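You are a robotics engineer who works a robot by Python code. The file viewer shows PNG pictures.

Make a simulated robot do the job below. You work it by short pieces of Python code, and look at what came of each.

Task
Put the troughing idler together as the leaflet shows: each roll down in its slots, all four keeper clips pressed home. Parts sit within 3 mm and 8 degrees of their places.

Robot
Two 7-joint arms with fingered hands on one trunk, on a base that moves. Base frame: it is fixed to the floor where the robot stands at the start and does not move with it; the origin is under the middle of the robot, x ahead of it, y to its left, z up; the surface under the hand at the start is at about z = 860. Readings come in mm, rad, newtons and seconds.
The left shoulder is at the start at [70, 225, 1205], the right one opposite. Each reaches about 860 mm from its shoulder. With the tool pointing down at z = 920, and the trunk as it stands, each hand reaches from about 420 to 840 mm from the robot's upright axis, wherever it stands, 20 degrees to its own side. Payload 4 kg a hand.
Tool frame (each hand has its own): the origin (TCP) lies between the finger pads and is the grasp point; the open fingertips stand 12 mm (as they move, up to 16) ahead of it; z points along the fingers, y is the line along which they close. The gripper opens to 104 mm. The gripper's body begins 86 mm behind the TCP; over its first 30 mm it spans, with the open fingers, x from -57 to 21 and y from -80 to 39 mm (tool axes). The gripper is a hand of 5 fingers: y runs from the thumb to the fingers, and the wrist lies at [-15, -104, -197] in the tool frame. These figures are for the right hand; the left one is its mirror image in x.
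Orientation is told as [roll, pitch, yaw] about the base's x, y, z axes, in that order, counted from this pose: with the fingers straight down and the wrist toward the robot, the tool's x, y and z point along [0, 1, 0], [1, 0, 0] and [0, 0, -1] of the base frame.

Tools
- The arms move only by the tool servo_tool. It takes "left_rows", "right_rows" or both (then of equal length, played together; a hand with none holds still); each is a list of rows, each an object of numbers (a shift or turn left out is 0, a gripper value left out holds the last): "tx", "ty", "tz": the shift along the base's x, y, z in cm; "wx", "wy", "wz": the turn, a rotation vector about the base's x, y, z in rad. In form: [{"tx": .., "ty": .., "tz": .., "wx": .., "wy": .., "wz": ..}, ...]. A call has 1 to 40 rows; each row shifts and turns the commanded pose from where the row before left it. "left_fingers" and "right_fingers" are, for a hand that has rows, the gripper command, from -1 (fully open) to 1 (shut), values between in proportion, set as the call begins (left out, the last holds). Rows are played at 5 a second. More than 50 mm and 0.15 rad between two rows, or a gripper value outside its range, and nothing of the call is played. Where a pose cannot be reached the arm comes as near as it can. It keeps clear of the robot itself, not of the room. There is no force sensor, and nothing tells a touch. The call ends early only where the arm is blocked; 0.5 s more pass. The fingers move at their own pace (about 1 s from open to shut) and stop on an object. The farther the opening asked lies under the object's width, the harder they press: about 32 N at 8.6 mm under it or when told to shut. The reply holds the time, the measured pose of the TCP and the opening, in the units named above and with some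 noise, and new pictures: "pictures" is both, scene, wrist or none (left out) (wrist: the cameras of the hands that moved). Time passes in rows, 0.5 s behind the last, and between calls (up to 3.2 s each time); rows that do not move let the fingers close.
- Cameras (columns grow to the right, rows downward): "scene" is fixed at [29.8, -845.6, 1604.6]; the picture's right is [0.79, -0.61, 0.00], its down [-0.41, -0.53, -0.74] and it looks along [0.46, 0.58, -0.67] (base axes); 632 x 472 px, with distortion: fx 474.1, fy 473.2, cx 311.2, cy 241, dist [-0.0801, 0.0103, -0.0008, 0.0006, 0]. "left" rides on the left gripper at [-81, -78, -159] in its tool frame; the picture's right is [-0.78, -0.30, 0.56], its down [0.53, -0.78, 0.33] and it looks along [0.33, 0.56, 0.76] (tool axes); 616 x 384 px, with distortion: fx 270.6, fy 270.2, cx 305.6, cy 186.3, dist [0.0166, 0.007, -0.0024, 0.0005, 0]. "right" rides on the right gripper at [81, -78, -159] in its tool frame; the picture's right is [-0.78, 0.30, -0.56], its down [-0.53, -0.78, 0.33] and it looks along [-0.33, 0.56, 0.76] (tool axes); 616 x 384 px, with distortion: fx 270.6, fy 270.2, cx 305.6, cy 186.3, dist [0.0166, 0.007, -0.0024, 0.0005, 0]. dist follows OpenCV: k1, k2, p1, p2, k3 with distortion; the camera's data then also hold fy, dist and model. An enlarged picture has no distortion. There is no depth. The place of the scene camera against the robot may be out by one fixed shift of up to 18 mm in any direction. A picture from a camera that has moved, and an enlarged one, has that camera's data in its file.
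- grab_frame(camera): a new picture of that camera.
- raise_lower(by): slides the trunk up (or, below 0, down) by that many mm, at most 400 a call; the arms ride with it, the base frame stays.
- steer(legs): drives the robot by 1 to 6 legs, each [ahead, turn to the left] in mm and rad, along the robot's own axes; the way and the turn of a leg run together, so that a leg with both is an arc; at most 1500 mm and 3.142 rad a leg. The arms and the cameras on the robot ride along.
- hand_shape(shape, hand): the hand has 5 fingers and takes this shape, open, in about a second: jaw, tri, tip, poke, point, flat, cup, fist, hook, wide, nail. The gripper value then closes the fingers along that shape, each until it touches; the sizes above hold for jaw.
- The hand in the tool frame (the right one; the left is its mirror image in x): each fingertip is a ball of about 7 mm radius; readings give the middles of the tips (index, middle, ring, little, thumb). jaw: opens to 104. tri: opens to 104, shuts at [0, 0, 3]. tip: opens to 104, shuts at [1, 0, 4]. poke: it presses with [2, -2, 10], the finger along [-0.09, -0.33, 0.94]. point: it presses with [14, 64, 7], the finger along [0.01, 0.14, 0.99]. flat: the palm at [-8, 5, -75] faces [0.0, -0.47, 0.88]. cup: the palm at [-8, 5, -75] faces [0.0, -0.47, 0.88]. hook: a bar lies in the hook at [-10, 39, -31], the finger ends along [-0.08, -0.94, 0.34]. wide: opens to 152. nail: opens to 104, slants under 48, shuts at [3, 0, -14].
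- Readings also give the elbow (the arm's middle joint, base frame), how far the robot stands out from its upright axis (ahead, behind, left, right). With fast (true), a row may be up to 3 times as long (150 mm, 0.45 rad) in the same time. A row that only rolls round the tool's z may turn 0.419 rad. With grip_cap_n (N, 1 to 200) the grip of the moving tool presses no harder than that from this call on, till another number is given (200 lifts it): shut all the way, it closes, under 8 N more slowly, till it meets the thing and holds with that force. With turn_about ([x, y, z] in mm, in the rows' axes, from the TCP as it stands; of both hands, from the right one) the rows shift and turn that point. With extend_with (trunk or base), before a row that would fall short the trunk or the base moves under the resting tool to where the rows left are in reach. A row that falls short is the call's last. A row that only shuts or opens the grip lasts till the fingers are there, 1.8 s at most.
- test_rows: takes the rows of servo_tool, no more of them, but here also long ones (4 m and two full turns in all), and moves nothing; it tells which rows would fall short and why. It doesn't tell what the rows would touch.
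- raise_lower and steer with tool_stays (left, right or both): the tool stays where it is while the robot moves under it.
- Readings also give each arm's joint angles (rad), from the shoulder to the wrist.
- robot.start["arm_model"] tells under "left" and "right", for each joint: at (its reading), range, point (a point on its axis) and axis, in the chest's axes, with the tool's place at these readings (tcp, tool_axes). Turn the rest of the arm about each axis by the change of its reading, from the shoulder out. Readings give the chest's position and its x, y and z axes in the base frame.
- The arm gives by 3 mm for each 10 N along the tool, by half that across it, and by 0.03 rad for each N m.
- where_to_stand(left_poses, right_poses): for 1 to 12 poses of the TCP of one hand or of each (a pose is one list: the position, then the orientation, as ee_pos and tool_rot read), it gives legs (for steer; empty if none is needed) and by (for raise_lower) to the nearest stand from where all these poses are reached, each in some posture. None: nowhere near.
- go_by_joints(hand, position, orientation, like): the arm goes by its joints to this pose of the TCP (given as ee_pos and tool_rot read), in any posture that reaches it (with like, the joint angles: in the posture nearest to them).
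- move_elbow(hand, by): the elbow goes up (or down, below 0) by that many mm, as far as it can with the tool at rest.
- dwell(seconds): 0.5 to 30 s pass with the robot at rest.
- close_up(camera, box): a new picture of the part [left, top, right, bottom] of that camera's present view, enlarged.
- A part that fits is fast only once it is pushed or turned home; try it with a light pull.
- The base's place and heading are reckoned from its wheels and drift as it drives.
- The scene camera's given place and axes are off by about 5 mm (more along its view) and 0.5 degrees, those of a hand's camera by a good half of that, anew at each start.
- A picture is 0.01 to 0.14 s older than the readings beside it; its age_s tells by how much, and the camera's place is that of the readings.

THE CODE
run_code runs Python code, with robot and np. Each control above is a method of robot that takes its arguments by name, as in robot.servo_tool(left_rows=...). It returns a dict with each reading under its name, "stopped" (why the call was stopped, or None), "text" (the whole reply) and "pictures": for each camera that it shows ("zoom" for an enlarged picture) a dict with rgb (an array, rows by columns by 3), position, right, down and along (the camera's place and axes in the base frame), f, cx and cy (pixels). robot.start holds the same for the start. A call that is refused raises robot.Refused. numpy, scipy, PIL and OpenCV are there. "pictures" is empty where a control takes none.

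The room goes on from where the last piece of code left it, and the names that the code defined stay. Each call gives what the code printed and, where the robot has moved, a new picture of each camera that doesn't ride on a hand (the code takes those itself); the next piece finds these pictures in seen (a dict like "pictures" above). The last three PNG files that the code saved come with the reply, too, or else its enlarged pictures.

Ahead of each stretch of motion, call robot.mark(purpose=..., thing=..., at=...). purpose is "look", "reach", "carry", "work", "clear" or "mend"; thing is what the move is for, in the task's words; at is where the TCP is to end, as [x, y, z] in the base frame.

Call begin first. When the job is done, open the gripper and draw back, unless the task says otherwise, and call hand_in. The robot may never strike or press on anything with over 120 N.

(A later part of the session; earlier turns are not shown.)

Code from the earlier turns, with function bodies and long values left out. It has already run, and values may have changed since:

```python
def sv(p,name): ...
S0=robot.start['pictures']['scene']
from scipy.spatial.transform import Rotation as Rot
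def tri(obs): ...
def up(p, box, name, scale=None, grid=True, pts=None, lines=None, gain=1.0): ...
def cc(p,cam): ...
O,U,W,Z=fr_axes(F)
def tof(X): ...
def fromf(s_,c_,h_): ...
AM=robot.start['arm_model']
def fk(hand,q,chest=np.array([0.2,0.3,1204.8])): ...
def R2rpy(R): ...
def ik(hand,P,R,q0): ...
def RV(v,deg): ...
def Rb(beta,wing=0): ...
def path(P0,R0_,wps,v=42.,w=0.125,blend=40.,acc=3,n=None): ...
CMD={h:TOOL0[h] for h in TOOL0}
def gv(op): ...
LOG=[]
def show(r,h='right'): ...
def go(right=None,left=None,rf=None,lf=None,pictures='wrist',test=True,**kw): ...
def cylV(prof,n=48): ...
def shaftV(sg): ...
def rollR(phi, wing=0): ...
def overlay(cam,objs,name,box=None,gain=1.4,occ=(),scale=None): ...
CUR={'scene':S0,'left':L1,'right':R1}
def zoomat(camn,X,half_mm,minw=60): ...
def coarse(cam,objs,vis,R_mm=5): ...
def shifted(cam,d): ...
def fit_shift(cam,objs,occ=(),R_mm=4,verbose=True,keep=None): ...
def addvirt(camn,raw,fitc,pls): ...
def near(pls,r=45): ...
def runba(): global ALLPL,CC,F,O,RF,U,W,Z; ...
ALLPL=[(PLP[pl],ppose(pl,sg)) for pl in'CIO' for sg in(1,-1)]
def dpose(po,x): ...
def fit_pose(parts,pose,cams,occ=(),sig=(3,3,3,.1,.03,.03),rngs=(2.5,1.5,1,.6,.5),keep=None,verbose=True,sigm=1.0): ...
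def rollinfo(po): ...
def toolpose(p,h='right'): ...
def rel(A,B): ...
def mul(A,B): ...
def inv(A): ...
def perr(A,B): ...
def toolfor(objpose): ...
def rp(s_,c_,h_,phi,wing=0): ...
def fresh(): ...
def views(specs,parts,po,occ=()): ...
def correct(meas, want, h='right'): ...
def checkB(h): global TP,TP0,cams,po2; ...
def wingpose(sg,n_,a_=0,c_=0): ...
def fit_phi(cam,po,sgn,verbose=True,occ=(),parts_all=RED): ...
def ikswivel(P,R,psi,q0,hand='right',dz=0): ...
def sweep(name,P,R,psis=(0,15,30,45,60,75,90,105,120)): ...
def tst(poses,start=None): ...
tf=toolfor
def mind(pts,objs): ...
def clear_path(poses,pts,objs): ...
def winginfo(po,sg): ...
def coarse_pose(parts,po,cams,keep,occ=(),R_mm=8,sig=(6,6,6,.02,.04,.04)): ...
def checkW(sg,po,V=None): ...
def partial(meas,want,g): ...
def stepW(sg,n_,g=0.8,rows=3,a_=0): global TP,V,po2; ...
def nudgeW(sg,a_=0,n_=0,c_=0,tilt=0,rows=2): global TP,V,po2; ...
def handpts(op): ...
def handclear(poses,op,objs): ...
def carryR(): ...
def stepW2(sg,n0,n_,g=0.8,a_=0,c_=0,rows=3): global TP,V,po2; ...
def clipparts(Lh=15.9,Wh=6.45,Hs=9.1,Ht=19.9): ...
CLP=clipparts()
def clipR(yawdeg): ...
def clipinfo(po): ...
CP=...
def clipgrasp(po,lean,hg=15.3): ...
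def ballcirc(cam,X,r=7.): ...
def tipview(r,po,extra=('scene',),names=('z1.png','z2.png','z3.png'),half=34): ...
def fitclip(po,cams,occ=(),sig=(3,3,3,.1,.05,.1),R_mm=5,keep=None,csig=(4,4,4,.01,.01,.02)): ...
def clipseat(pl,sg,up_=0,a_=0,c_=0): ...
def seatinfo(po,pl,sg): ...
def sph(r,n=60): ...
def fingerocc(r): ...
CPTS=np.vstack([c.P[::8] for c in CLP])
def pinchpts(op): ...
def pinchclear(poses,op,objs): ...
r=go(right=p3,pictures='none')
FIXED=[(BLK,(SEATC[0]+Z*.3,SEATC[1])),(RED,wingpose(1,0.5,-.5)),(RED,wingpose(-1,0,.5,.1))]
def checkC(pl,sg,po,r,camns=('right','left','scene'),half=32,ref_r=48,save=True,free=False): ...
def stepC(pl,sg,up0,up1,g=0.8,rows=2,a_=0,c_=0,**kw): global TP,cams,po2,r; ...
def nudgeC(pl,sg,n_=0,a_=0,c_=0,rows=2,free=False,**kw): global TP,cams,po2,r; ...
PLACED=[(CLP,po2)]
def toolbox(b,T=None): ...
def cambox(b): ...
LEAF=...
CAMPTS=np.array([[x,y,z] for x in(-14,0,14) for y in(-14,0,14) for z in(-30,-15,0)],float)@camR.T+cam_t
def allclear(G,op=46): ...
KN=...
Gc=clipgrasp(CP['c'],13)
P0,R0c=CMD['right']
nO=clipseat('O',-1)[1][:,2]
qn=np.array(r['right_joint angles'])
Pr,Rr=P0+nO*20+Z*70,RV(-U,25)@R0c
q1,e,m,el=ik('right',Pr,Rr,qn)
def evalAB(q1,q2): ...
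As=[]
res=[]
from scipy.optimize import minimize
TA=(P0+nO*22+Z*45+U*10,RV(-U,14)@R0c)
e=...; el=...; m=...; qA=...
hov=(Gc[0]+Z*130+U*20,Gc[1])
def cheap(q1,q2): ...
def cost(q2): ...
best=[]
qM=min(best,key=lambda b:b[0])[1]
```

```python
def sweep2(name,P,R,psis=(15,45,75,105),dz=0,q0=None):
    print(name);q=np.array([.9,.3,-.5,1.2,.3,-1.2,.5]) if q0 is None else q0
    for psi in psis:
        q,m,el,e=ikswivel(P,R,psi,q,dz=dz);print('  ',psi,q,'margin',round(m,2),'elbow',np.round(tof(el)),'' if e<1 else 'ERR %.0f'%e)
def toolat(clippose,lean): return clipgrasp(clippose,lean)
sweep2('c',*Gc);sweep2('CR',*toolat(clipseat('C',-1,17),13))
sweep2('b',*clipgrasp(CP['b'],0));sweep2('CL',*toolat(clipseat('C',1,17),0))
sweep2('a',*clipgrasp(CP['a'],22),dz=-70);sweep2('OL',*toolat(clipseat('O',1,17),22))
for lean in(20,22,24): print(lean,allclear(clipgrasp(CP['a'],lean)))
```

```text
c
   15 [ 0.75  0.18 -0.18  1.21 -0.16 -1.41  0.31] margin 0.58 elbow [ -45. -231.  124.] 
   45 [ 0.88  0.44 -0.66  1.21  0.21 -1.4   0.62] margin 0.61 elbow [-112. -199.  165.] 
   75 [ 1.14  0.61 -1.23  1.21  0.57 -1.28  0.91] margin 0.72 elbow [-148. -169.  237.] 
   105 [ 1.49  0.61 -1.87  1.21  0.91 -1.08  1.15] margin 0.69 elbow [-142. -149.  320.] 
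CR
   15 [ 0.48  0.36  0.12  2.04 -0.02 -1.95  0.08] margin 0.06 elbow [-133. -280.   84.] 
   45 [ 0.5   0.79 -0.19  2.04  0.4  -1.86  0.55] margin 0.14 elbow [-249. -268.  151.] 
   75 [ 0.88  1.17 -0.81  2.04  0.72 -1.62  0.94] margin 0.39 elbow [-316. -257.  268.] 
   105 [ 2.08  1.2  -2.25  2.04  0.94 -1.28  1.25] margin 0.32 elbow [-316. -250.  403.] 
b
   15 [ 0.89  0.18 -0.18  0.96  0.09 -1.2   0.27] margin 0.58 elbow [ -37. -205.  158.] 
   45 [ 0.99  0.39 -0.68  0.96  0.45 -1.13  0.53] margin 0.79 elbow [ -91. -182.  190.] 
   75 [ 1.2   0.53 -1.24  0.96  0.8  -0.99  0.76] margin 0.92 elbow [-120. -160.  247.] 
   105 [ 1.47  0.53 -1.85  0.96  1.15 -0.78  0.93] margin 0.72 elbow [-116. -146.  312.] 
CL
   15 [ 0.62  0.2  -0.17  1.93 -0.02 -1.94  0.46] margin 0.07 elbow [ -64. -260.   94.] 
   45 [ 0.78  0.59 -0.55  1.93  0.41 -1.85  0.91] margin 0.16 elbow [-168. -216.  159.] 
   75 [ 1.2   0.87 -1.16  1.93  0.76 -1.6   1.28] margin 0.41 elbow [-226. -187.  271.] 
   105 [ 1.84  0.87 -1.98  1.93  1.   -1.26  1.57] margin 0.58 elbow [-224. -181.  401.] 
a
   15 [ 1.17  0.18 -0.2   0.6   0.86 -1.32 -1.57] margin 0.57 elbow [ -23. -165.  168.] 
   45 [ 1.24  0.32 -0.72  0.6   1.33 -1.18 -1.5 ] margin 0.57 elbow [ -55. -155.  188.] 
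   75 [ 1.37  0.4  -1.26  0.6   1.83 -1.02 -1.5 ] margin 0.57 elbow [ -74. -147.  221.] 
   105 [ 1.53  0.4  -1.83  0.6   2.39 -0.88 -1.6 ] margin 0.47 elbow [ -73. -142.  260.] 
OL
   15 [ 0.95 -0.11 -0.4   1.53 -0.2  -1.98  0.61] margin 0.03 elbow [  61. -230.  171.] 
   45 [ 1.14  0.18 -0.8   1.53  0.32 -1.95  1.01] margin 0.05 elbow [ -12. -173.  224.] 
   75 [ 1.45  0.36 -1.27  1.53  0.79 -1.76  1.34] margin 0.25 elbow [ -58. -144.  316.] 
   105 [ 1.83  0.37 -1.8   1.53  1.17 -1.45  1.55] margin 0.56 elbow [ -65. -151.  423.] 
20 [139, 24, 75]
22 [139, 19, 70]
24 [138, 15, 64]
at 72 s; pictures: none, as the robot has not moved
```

```python
robot.mark(purpose='clear',thing='first keeper clip',at=list(TA[0]))
r=go(right=[CMD['right']],rf=gv(48),test=False,pictures='none')
r=go(right=path(P0,R0c,[(P0+nO*24,R0c),TA],blend=12,v=30),pictures='none')
qA=np.array(r['right_joint angles']);ch=np.array(r['chest position'])
PMj,RMj,_=fk('right',qM,ch);ev=evalAB(qA,qM);print(np.round(ev),tof(PMj))
assert ev[0]<190 and ev[2]>35 and ev[3]>35
robot.mark(purpose='reach',thing='second keeper clip',at=list(Gc[0]))
r=robot.go_by_joints(hand='right',position=[float(v) for v in PMj],orientation=[float(v) for v in R2rpy(RMj)],like=[float(v) for v in qM])
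CMD['right']=(PMj,RMj);show(r);LOG.append(r)
TP=fresh();print(perr(TP,CMD['right']));sv(CUR['right'],'z1.png');sv(CUR['left'],'z2.png')
```

```text
t 73.8 stopped None | pos [-255.57    2.92  178.6 ] cmd [-255.05    3.31  179.24] open 47.1 q [0.44, 0.628, 0.539, 1.925, -2.831, 1.915, 2.979] elbow [-223.09 -282.5   120.  ] chest z 1205.6
t 75.3 stopped None | pos [-237.69    3.54  245.6 ] cmd [-237.53    3.31  244.91] open 47.1 q [0.494, 0.611, 0.567, 2.091, -2.831, 1.88, 3.018] elbow [-214.53 -269.49  121.8 ] chest z 1205.6
[154.   0.  50.  70. 683.] [178.17 249.7  251.73]
t 79.1 stopped None | pos [178.89 249.53 253.3 ] cmd [178.17 249.7  251.73] open 47.1 q [1.295, 0.639, -1.449, 1.136, -0.984, -0.543, 2.243] elbow [-149.61 -159.11  273.2 ] chest z 1206.1
(array([ 0.47,  0.34, -1.2 ]), array([ 0.  ,  0.35, -0.01]))
at 79 s; pictures: scene, z1.png, z2.png
```

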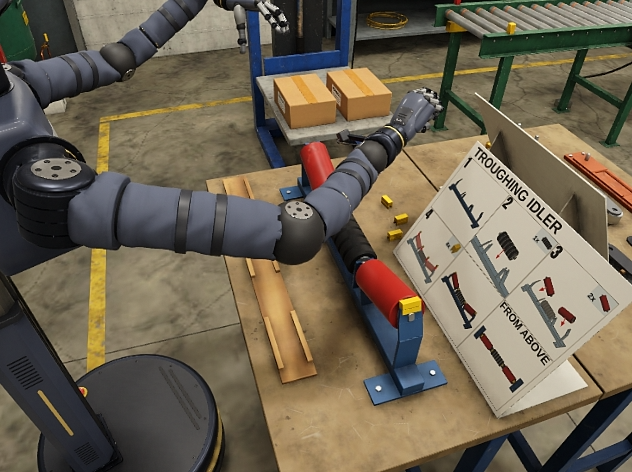

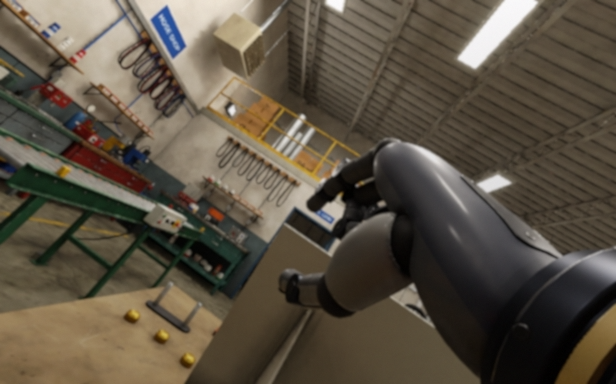

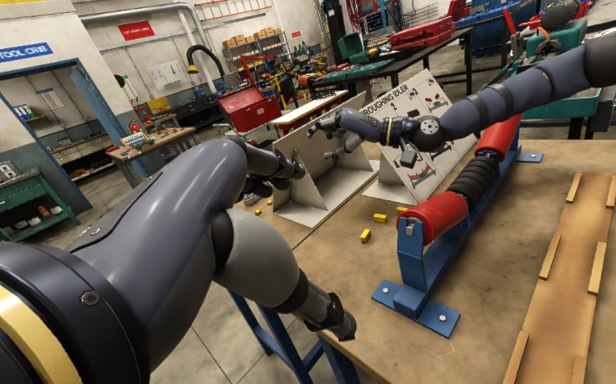

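```python
def leafd(X):
    f=tof(np.atleast_2d(X));e=np.array([147,265.]);L=np.linalg.norm(e);e/=L
    d=f[:,1:]-[119,0];t=d@e;n=np.abs(d@[e[1],-e[0]])-3
    return np.sqrt(np.maximum(f[:,0]-13.5,0)**2+np.maximum(n,0)**2+(t-np.clip(t,0,L))**2).min()
def pathclear(poses,op=48):
    o=[]
    for P,R in poses:
        o.append([leafd(np.vstack([KN,pinchpts(op)])@R.T+P)-11,mind(CAMPTS@R.T+P,FIXED+ALLPL+PLACED),mind(np.array([[-15,-75,-155],[-15,-104,-197]])@R.T+P,FIXED+ALLPL)-48,mind(np.vstack([KN,pinchpts(op)])@R.T+P,FIXED+ALLPL+PLACED)-8])
    print(np.round(np.array(o).T).astype(int))
CP['c']=(fromf(59.5,139.5,0),clipR(2.3));Gc=clipgrasp(CP['c'],13,hg=15.2)
hv=(Gc[0]-Gc[1][:,2]*50,Gc[1])
pth=path(*CMD['right'],[(Gc[0]-Gc[1][:,2]*125+U*10+W*15,RV(-U,8)@Gc[1]),hv],blend=40,v=42,w=.13)
pathclear(pth+[Gc]);print(tst(pth+[Gc]))
r=go(right=pth,pictures='none')
TP=fresh();print(perr(TP,CMD['right']))
a1=cc(zoomat('right',CP['c'][0]+Z*10,30,minw=50),'right')
def fittable(po,cam): 
    p=fit_pose(CLP,coarse_pose(CLP,po,[cam],[None],R_mm=5,sig=(4,4,.05,.002,.002,.02)),[cam],sig=(3,3,.002,.0001,.0001,.1),rngs=(1.5,1,.6,.5));clipinfo(p);return p
pc=fittable(CP['c'],a1);overlay(a1,[(CLP,pc)],'z1.png');sv(CUR['right'],'z2.png')
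zl=cc(zoomat('left',TP[0]+TP[1]@[0,-20,-60],130),'left');up(zl,[0,0,616,384],'z3.png',gain=1.4,grid=False)
```

```text
[[102 100  98  94  89  85  81  77  73  68  56  42  32  27   4]
 [ 57  61  68  76  82  85  88  89  89  87  76  62  52  48  15]
 [ 76  79  87  95  98 101 103 104 105 104  93  78  67  61  19]
 [164 155 143 132 122 113 105  97  91  85  80  73  67  65  66]]
every row is in reach
t 82.3 stopped None | pos [ 71.89 140.1   67.4 ] cmd [ 70.96 140.24  67.78] open 47.1 q [1.489, 0.623, -1.709, 1.244, 0.876, -1.211, 1.068] elbow [-145.39 -149.91  324.5 ] chest z 1208.5
(array([1.72, 1.1 , 0.06]), array([-0.09, -0.17,  0.07]))
  coarse [ 0.87 -0.39  0.  ] [ 0.  0. -0.] res [-0.01  0.01]
  fit d [ 0.08 -0.16  0.  ] [0.   0.   0.27] sd [0.07 0.05 0.  ] [0.01 0.01 0.27] [(473, 0.09)]
  clip [ 58.99 140.47   0.  ] yaw 2.6 lean(left) -0.0 pitch -0.0
at 82 s; pictures: scene, z1.png, z2.png, z3.png
```

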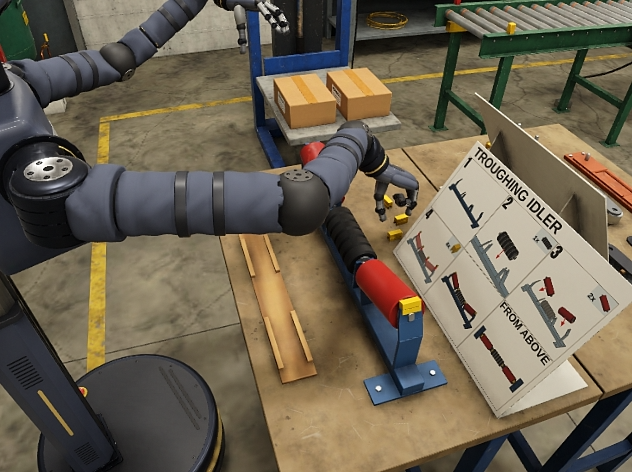

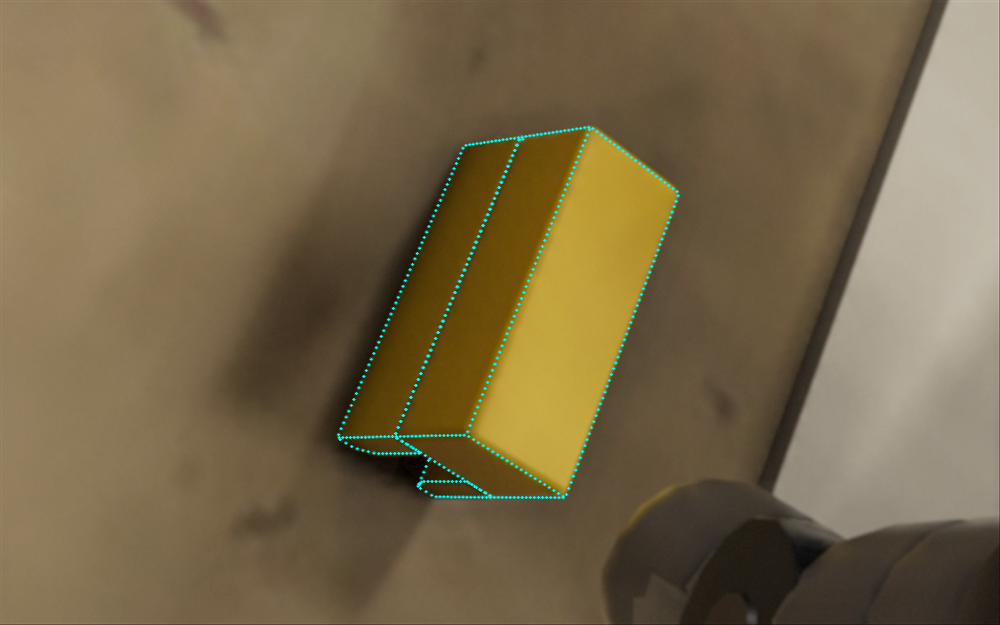

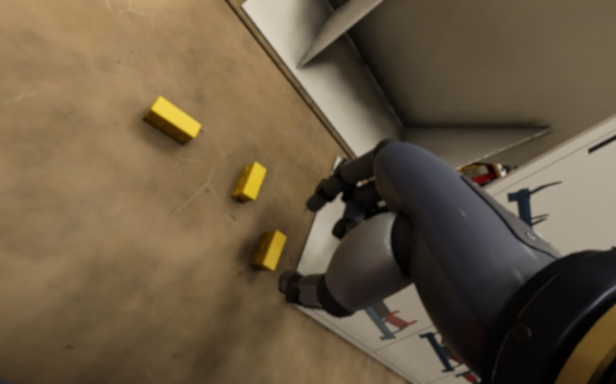

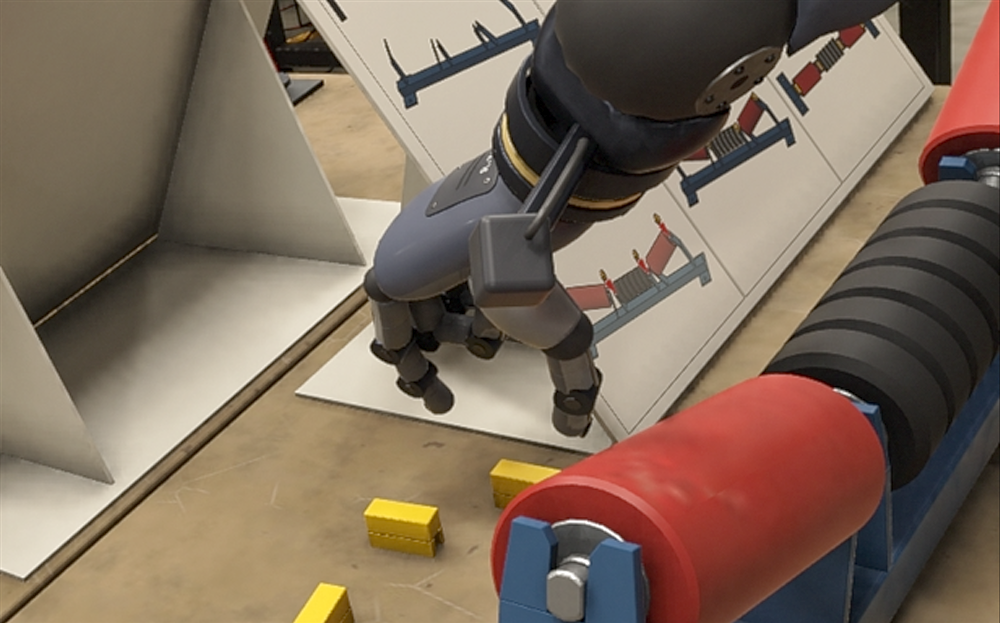

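```python
zs=cc(zoomat('scene',TP[0]+TP[1]@[-10,0,-40],75),'scene')
edge=np.array([fromf(13.5,117,0),fromf(13.5,264,265)])
up(zs,[0,0,632,472],'z1.png',gain=1.8,grid=False,lines=[ballcirc(zs,X,9) for X in KN@TP[1].T+TP[0]]+[edge])
zl=cc(zoomat('left',TP[0]+TP[1]@[60,-78,-159],60),'left');up(zl,[0,0,616,384],'z2.png',gain=1.6,grid=False,pts=CAMPTS@TP[1].T+TP[0],lines=[edge])
for lean in(13,14.5,16):
    G=clipgrasp(pc,lean,15.2);print(lean,np.round([leafd(X) for X in KN@G[1].T+G[0]],1),mind(CAMPTS@G[1].T+G[0],FIXED))
Lc=cc(CUR['left'],'left')
print(tof(tri([(Sc:=cc(S0,'scene'),478,142),(Lc,354.5,112.5)])[0]))
```

```text
13 [14.8 28.6 45.9 27.9 20.  16.1 37.2 32.6 59.4] 15.406169315496914
14.5 [16.3 29.6 46.7 29.4 22.4 18.  39.5 34.5 60.9] 11.653352582944347
16 [17.8 30.6 47.5 30.8 24.7 19.9 41.7 36.5 62.5] 7.988819844585219
[ 10.91 264.48 268.06]
at 82 s; pictures: z1.png, z2.png
```

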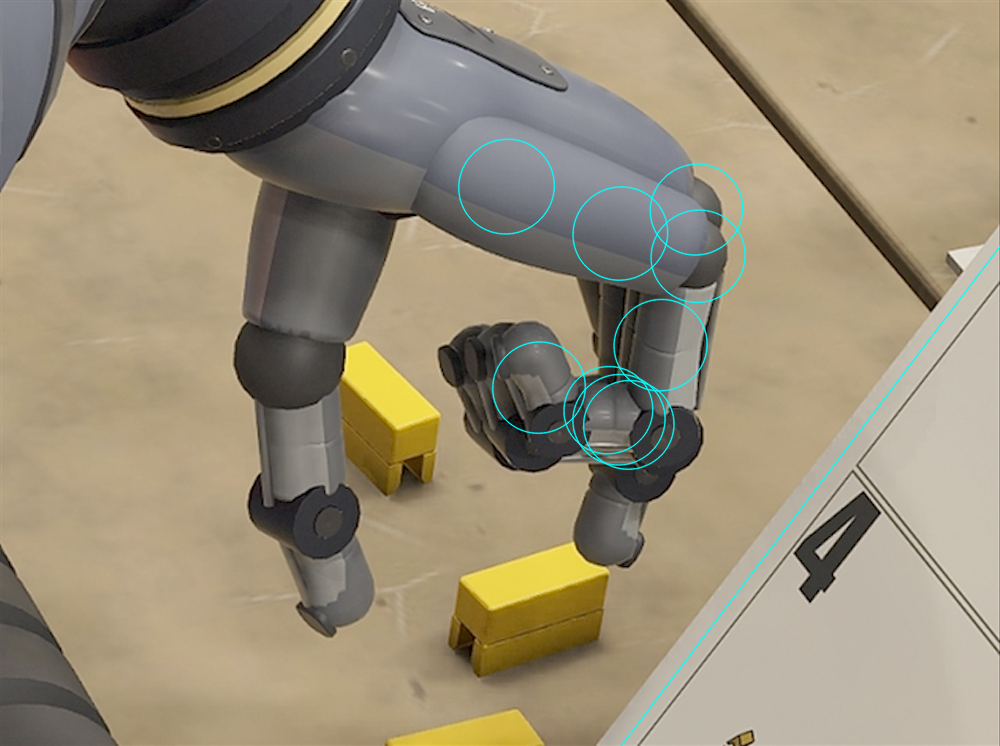

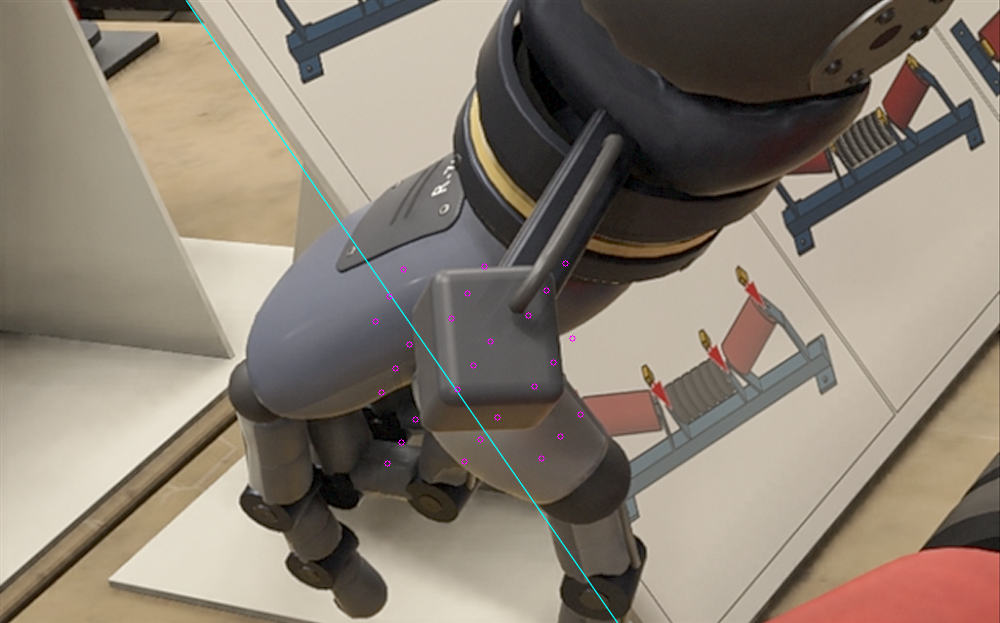

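```python
pc=(fromf(59.2,140.0,0),clipR(2.5));CP['c']=pc
PINCH=np.array([0.9,-1.8,3.8])
Gc=clipgrasp(pc,16,hg=15.3)
r=go(right=path(*CMD['right'],[(Gc[0]-Gc[1][:,2]*25,Gc[1]),Gc],v=20,acc=2,blend=10),pictures='none')
TP=fresh();print(perr(TP,CMD['right']))
zz=tipview(r,pc,extra=('scene',))
zs=cc(zoomat('scene',TP[0]+TP[1]@[-30,0,-40],60),'scene');up(zs,[0,0,632,472],'z3.png',gain=1.6,grid=False)
```

```text
t 84.0 stopped None | pos [ 59.67 143.11  17.8 ] cmd [ 59.46 141.79  19.2 ] open 47.1 q [1.438, 0.592, -1.778, 1.182, 0.838, -1.152, 1.098] elbow [-134.56 -150.69  306.8 ] chest z 1203.9
(array([ 1.19,  1.52, -1.69]), array([-0.05, -0.18, -0.13]))
  tips in clip coords [[ 35.07  -0.35  12.79]
 [-28.43   0.29  14.47]]
at 84 s; pictures: scene, z1.png, z2.png, z3.png
```

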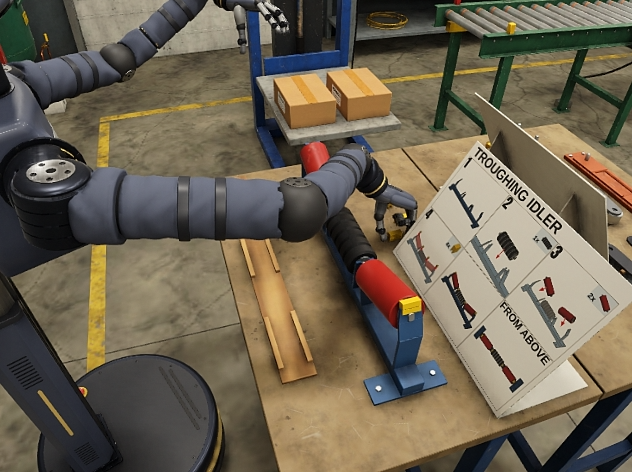

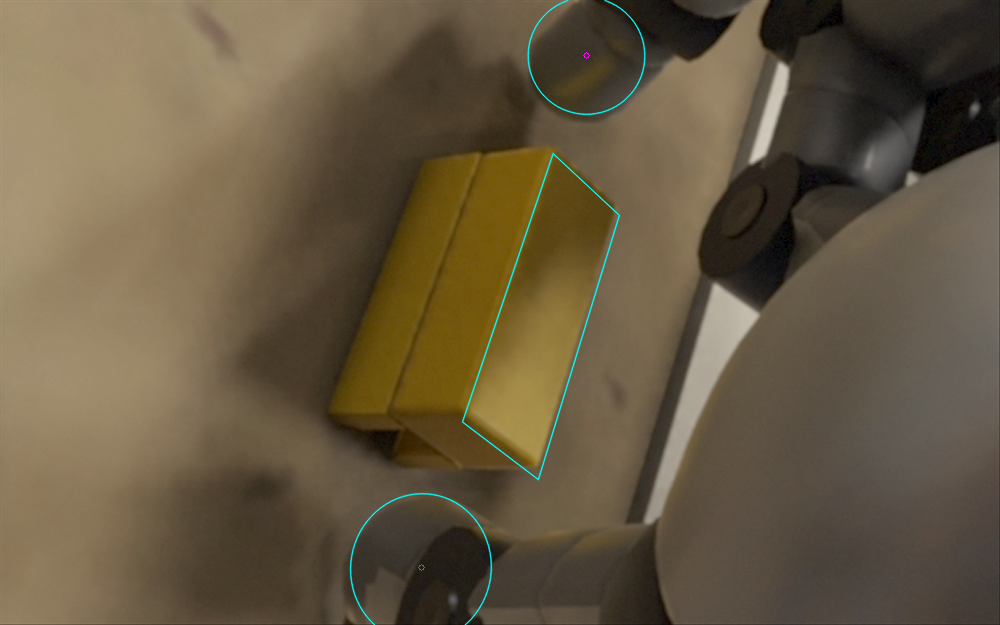

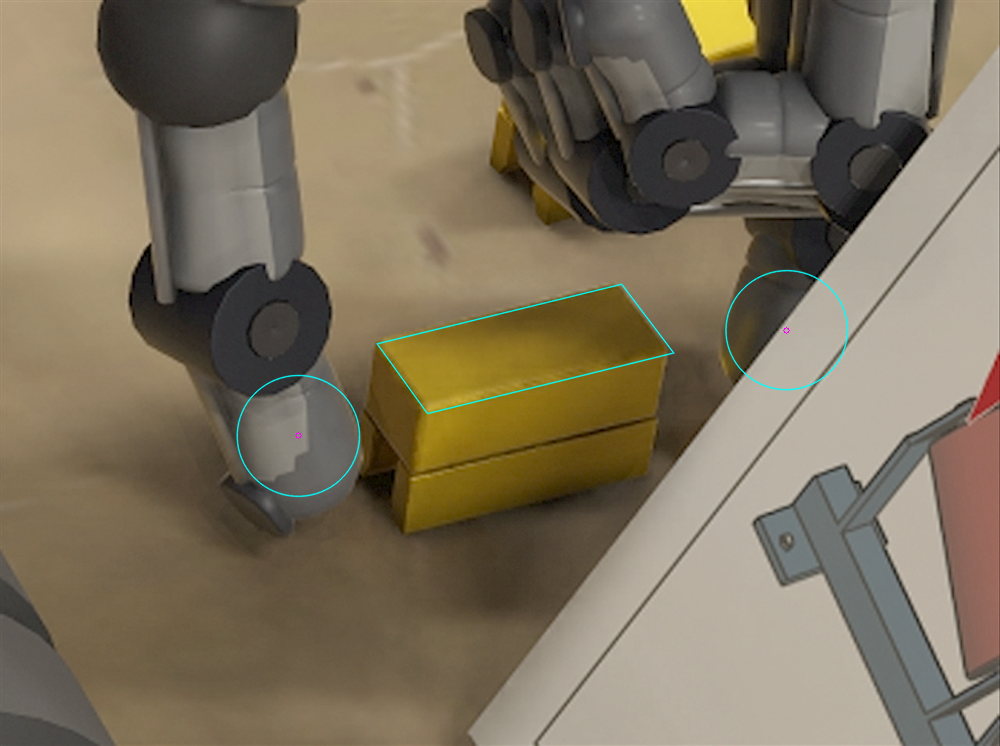

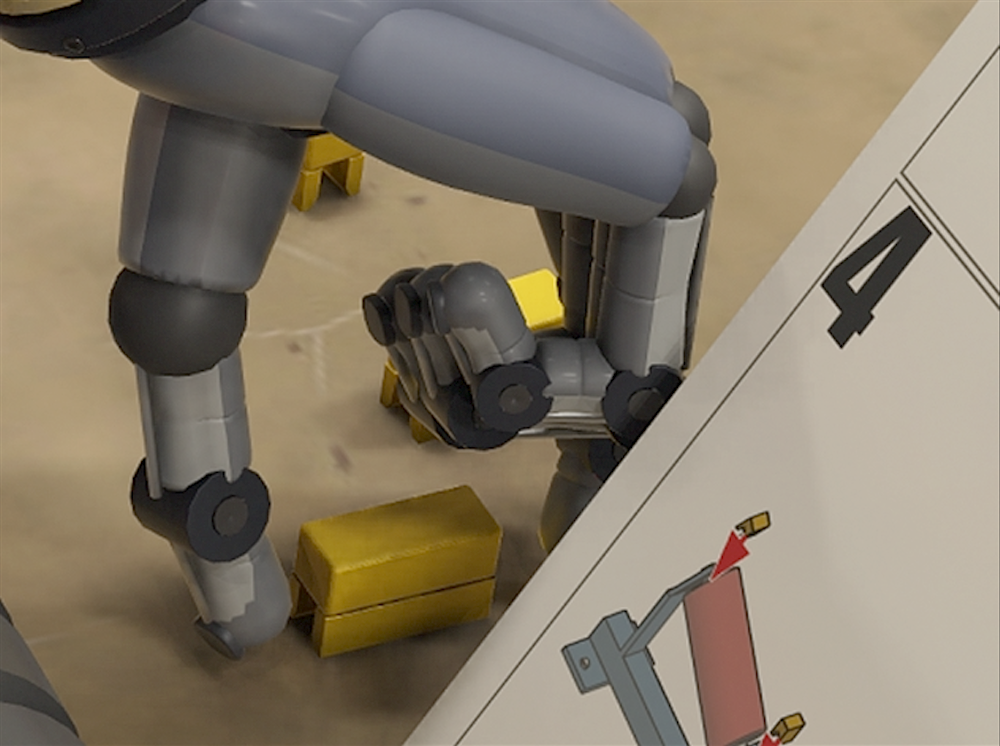

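```python
r=go(right=[(CMD['right'][0]+Z*2.0-W*1.5+U*0.3,CMD['right'][1])],pictures='none')
r=go(right=[CMD['right']],rf=1.0,test=False,pictures='none');print(r['right_fingertips'])
TP=fresh();print(perr(TP,CMD['right']))
a1=cc(zoomat('right',pc[0]+Z*12,28,minw=50),'right');a2=cc(zoomat('scene',pc[0]+Z*12,28,minw=44),'scene')
pc2=fitclip(pc,[a1,a2],occ=[fingerocc(r)],sig=(3,3,.3,.05,.05,.1),csig=(4,4,.3,.01,.01,.02));clipinfo(pc2)
overlay(a1,[(CLP,pc2)],'z1.png',gain=1.6);overlay(a2,[(CLP,pc2)],'z2.png',gain=1.6)
print((np.array(r['right_fingertips'])[[0,4]]@TP[1].T+TP[0]-pc2[0])@pc2[1])
GR=rel(TP,pc2)
wp=[tf((pc2[0]-TP[1][:,2]*75,pc2[1])),tf((fromf(50,85,165),clipR(2))),tf((fromf(-70,10,158),clipR(0))),tf(clipseat('C',-1,50)),tf(clipseat('C',-1,25))]
p3=path(*CMD['right'],wp,v=36,w=.11,blend=22)
print(tst(p3+[tf(clipseat('C',-1,-4))]),clear_path(p3,CPTS,ALLPL+FIXED));pathclear(p3+[tf(clipseat('C',-1,0))],30)
```

```text
t 84.6 stopped None | pos [ 59.53 140.49  21.3 ] cmd [ 59.76 140.29  21.2 ] open 47.1 q [1.443, 0.597, -1.777, 1.196, 0.838, -1.162, 1.1] elbow [-137.99 -151.    305.5 ] chest z 1204.1
t 85.9 stopped None | pos [ 59.98 140.54  21.2 ] cmd [ 59.76 140.29  21.2 ] open 30.3 q [1.443, 0.595, -1.777, 1.194, 0.838, -1.162, 1.1] elbow [-137.99 -151.    305.5 ] chest z 1204.1
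[[0.3, 21.2, 2.9], [-8.4, -4.9, -48.3], [-25.5, -7.4, -57.5], [-35.8, -8.1, -62.1], [0.1, -20.9, 3.9]]
(array([ 1.93,  0.15, -0.92]), array([ 0.04, -0.14, -0.11]))
  coarse [ 0.61  0.85 -0.05] [-0.02  0.01  0.14] res [ 0.21 -0.09 -0.17  0.01]
  fit d [-0.33  0.64  0.17] [2.03 1.07 0.1 ] sd [0.1  0.11 0.05] [0.38 0.31 0.26] [(322, 0.11), (345, 0.12)]
  clip [ 60.71 140.21   0.12] yaw 2.8 lean(left) -2.0 pitch -1.1
[[ 21.14   0.94  17.65]
 [-20.94   0.68  16.  ]]
every row is in reach [96. 96. 90. 77. 68. 60. 60. 52. 44. 39. 25. 12.  5.]
[[ 13  25  44  54  66  85  98 112 128 143 146 141 137 125]
 [ 16  31  53  75 101 126 141 150 162 173 169 157 148 123]
 [ 27  45  72  95 121 147 162 168 169 170 161 147 139 114]
 [ 72  72  73  66  59  61  66  57  52  48  36  23  16   0]]
at 86 s; pictures: scene, z1.png, z2.png
```

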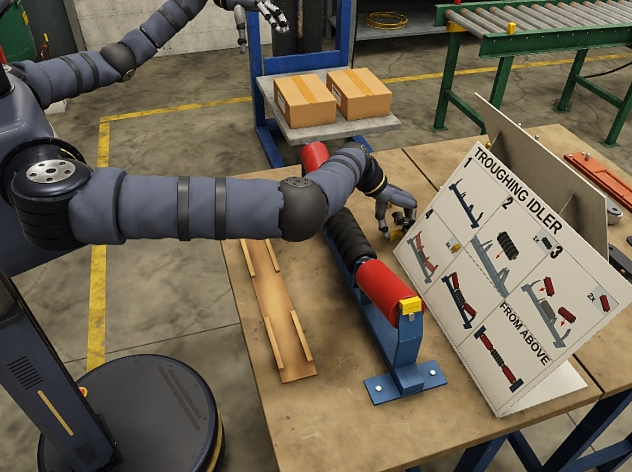

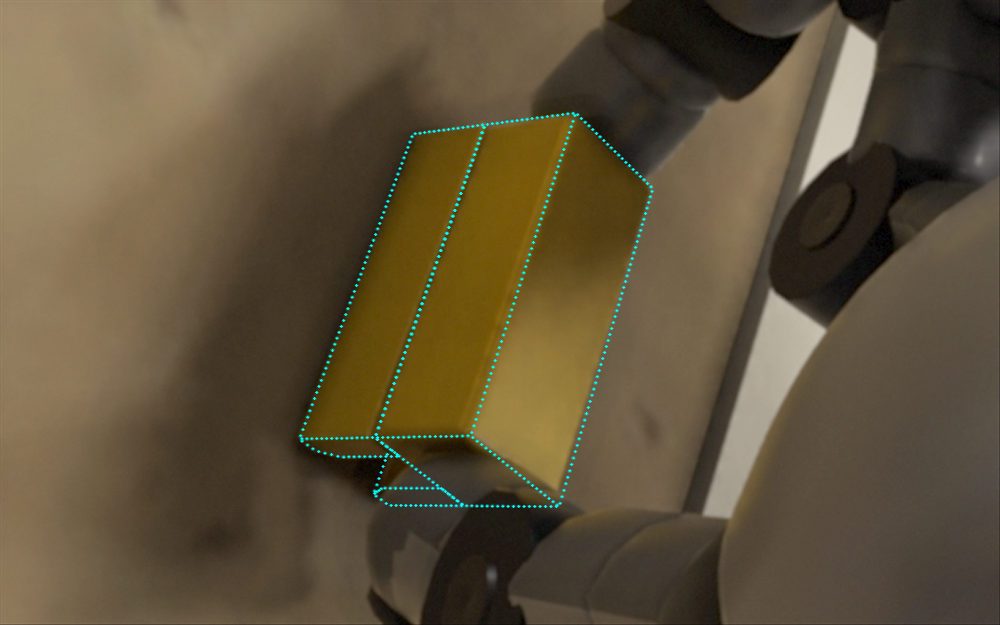

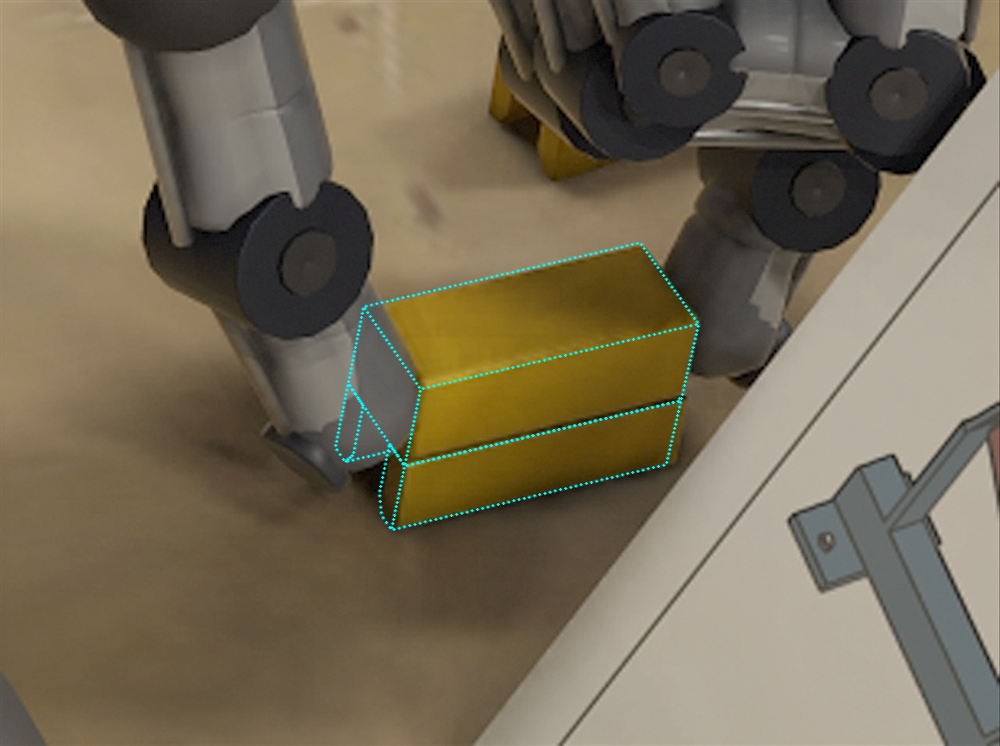

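```python
pc2=(fromf(60.3,140.2,0),clipR(2.7));GR=rel(TP,pc2)
wp=[tf((pc2[0]-TP[1][:,2]*75,pc2[1])),tf((fromf(50,85,165),clipR(2))),tf((fromf(-70,10,158),clipR(0))),tf(clipseat('C',-1,50)),tf(clipseat('C',-1,24,-1))]
p3=path(*CMD['right'],wp,v=34,w=.11,blend=22)
robot.mark(purpose='carry',thing='second keeper clip',at=list(tf(clipseat('C',-1))[0]))
r=go(right=p3,pictures='none');print(r['right_fingertips'])
TP=fresh();print(perr(TP,CMD['right']));po=mul(TP,GR);seatinfo(po,'C',-1)
po2,cams=checkC('C',-1,po,r,half=36)
```

```text
t 89.1 stopped None | pos [-83.75   1.26 138.7 ] cmd [-82.74   0.31 139.04] open 28.5 q [1.707, 1.227, -1.768, 2.035, 0.878, -1.478, 1.136] elbow [-317.09 -245.26  358.9 ] chest z 1201.1
[[-0.2, 19.3, 3.5], [-7.8, -3.0, -59.5], [-26.0, -4.2, -64.9], [-36.7, -5.5, -71.4], [0.1, -20.9, 3.9]]
(array([ 0.81, -0.23, -0.79]), array([-0.03, -0.16,  0.1 ]))
  clip vs seat: along -0.22 across(left+) -0.24 up 23.21 | lean(right+) -0.2 pitch -0.0 yaw 0.1
right  shift px [-3.62  3.13] n 493 med mm 0.167
left  shift px [ 0.32 -5.61] n 427 med mm 0.162
scene  shift px [-1.94 -0.72] n 473 med mm 0.054
  coarse [ 0.68 -0.6   0.15] [ 0.03  0.   -0.11] res [-0.01  0.22 -0.05  0.11  0.11 -0.14]
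  fit d [-0.11  0.32 -0.02] [ 1.53  0.76 -0.4 ] sd [0.07 0.09 0.04] [0.37 0.22 0.23] [(300, 0.11), (340, 0.12), (349, 0.1)]
  clip vs seat: along 0.36 across(left+) -0.52 up 23.33 | lean(right+) 1.4 pitch 0.7 yaw -0.4
at 89 s; pictures: scene, z1.png, z2.png, z3.png
```

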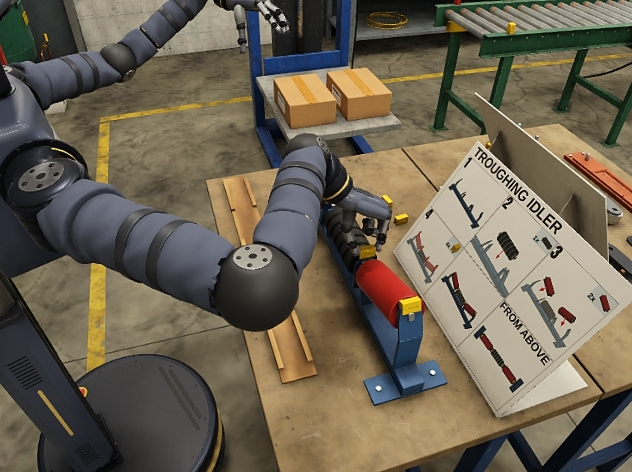

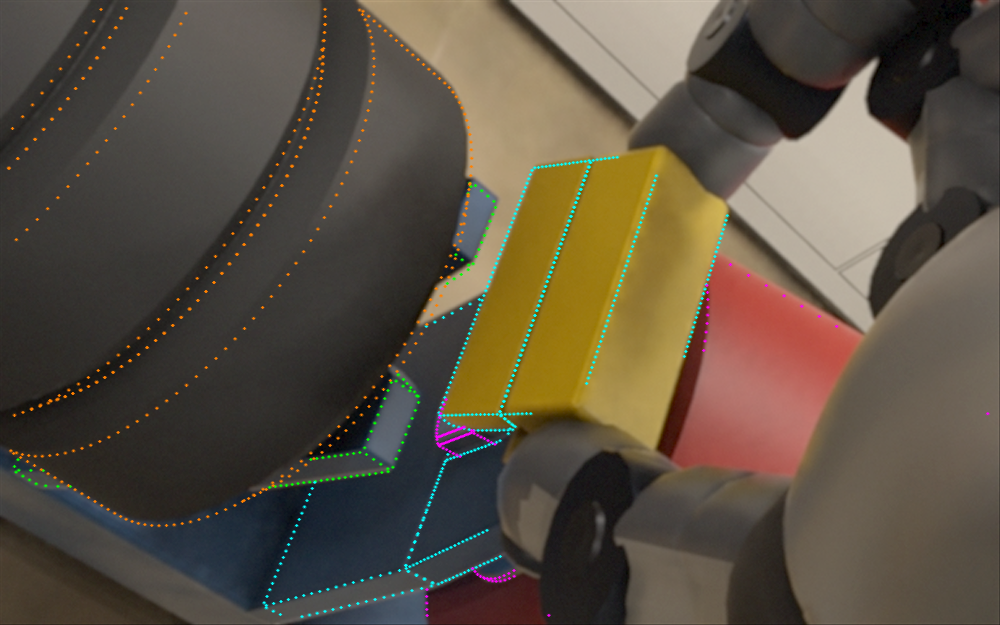

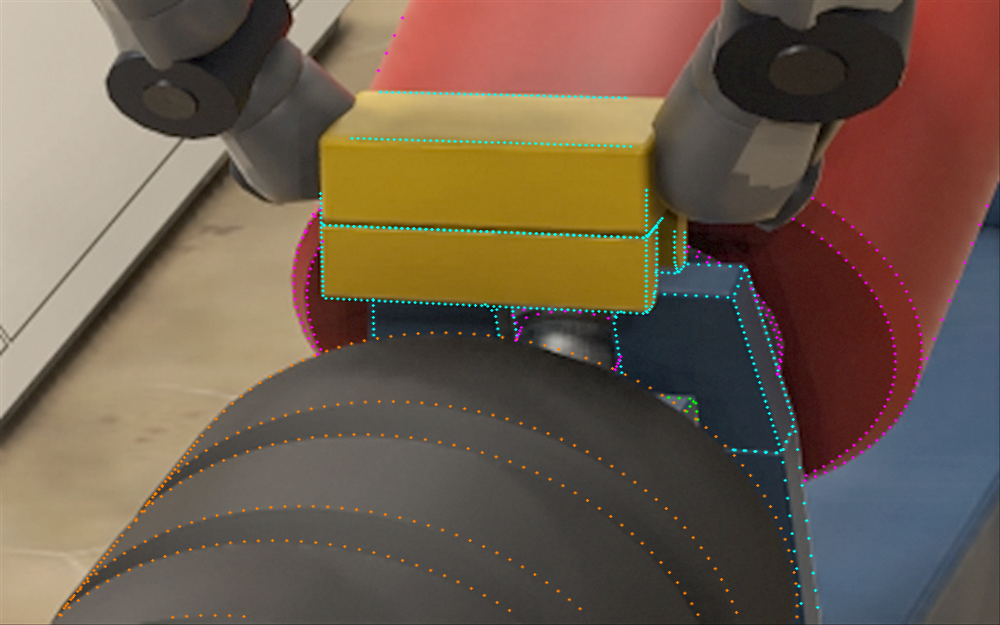

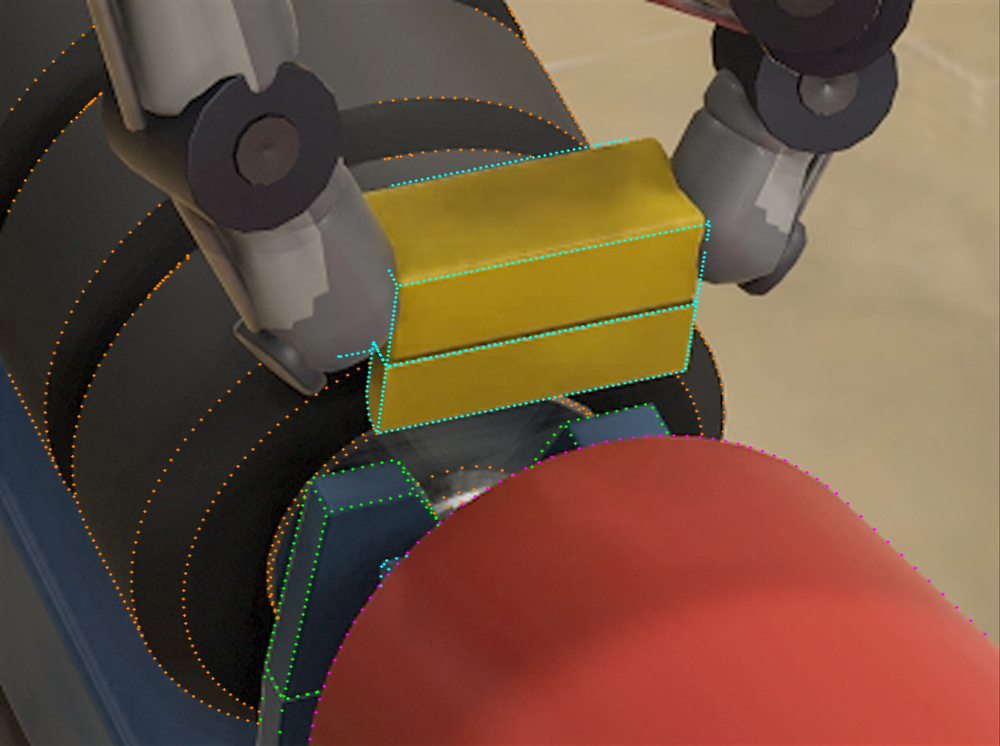

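```python
stepC('C',-1,20,11.3,g=0.6,rows=3,a_=-0.1)
```

```text
t 90.4 stopped None | pos [-81.8    1.06 127.6 ] cmd [-82.01  -0.22 126.99] open 28.5 q [1.681, 1.216, -1.778, 2.037, 0.845, -1.471, 1.159] elbow [-315.42 -241.4   354.4 ] chest z 1201.1
(array([ 1.95,  1.73, -0.35]), array([ 0.01, -0.08, -0.01])) [-0.2, 19.3, 3.5] [0.1, -20.9, 3.9]
  clip vs seat: along 1.94 across(left+) 1.07 up 11.75 | lean(right+) 0.6 pitch 0.3 yaw -0.3
right  shift px [-5.02 -9.93] n 375 med mm 0.159
left  shift px [ 0.18 -5.67] n 356 med mm 0.162
scene  shift px [-1.87 -0.92] n 400 med mm 0.049
  coarse [-1.61 -0.4   0.09] [-0.02 -0.    0.11] res [ 0.12 -0.29  0.13  0.01 -0.11  0.11]
  fit d [-0.02  0.05  0.1 ] [ 0.07  0.17 -0.17] sd [0.07 0.13 0.04] [0.46 0.25 0.27] [(225, 0.23), (263, 0.08), (321, 0.14)]
  clip vs seat: along 0.31 across(left+) 0.73 up 11.95 | lean(right+) 0.7 pitch 0.5 yaw -0.3
at 90 s; pictures: scene, z1.png, z2.png, z3.png
```

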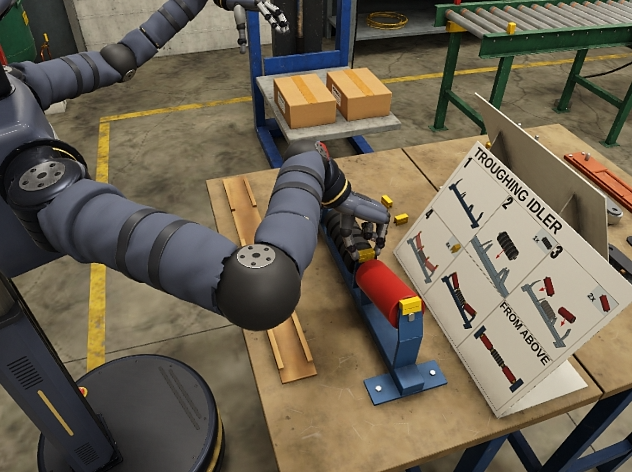

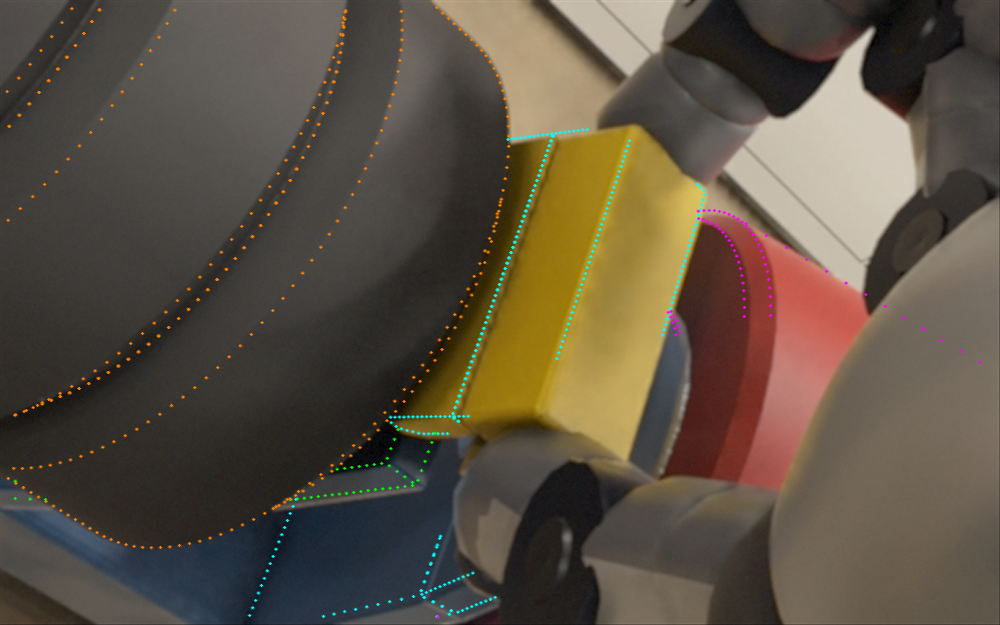

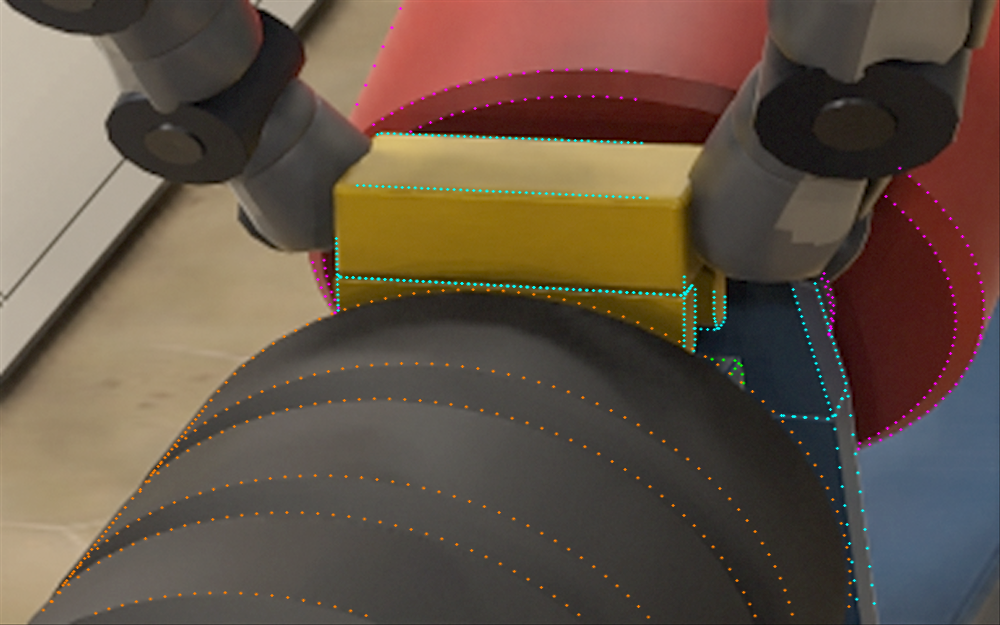

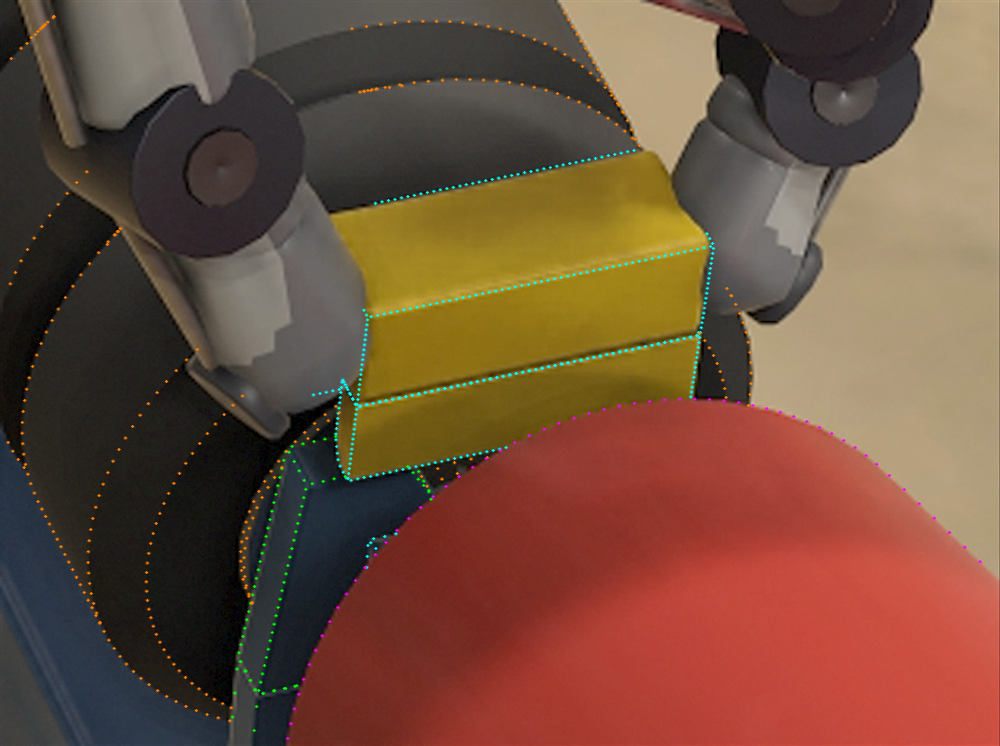

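```python
robot.mark(purpose='work',thing='second keeper clip',at=list(tf(clipseat('C',-1))[0]))
stepC('C',-1,10.8,1.0,g=0.4,rows=4,a_=-0.1)
```

```text
t 91.8 stopped None | pos [-83.05   1.42 117.7 ] cmd [-82.74  -0.59 116.04] open 28.5 q [1.656, 1.22, -1.787, 2.039, 0.817, -1.452, 1.171] elbow [-315.87 -240.91  353.8 ] chest z 1201.1
(array([ 0.25, -0.26, -0.33]), array([-0.03, -0.  ,  0.02])) [-0.2, 19.3, 3.5] [0.1, -20.9, 3.9]
  clip vs seat: along -1.98 across(left+) -1.77 up 1.02 | lean(right+) 0.5 pitch 0.3 yaw -0.2
right  shift px [-7.56  6.45] n 362 med mm 0.163
left  shift px [-2.57 -4.51] n 357 med mm 0.121
scene  shift px [-2.06 -0.73] n 335 med mm 0.048
  coarse [0.17 0.12 0.45] [-0.1   0.05  0.78] res [ 0.79 -1.84  0.42 -0.18 -1.26  1.07]
  fit d [0.31 0.9  0.32] [ 0.24  0.08 -0.38] sd [0.18 0.18 0.06] [0.49 0.39 0.4 ] [(92, 0.16), (95, 0.12), (173, 0.04)]
  clip vs seat: along -1.50 across(left+) -0.76 up 1.80 | lean(right+) 0.6 pitch 0.4 yaw 0.2
at 92 s; pictures: scene, z1.png, z2.png, z3.png
```

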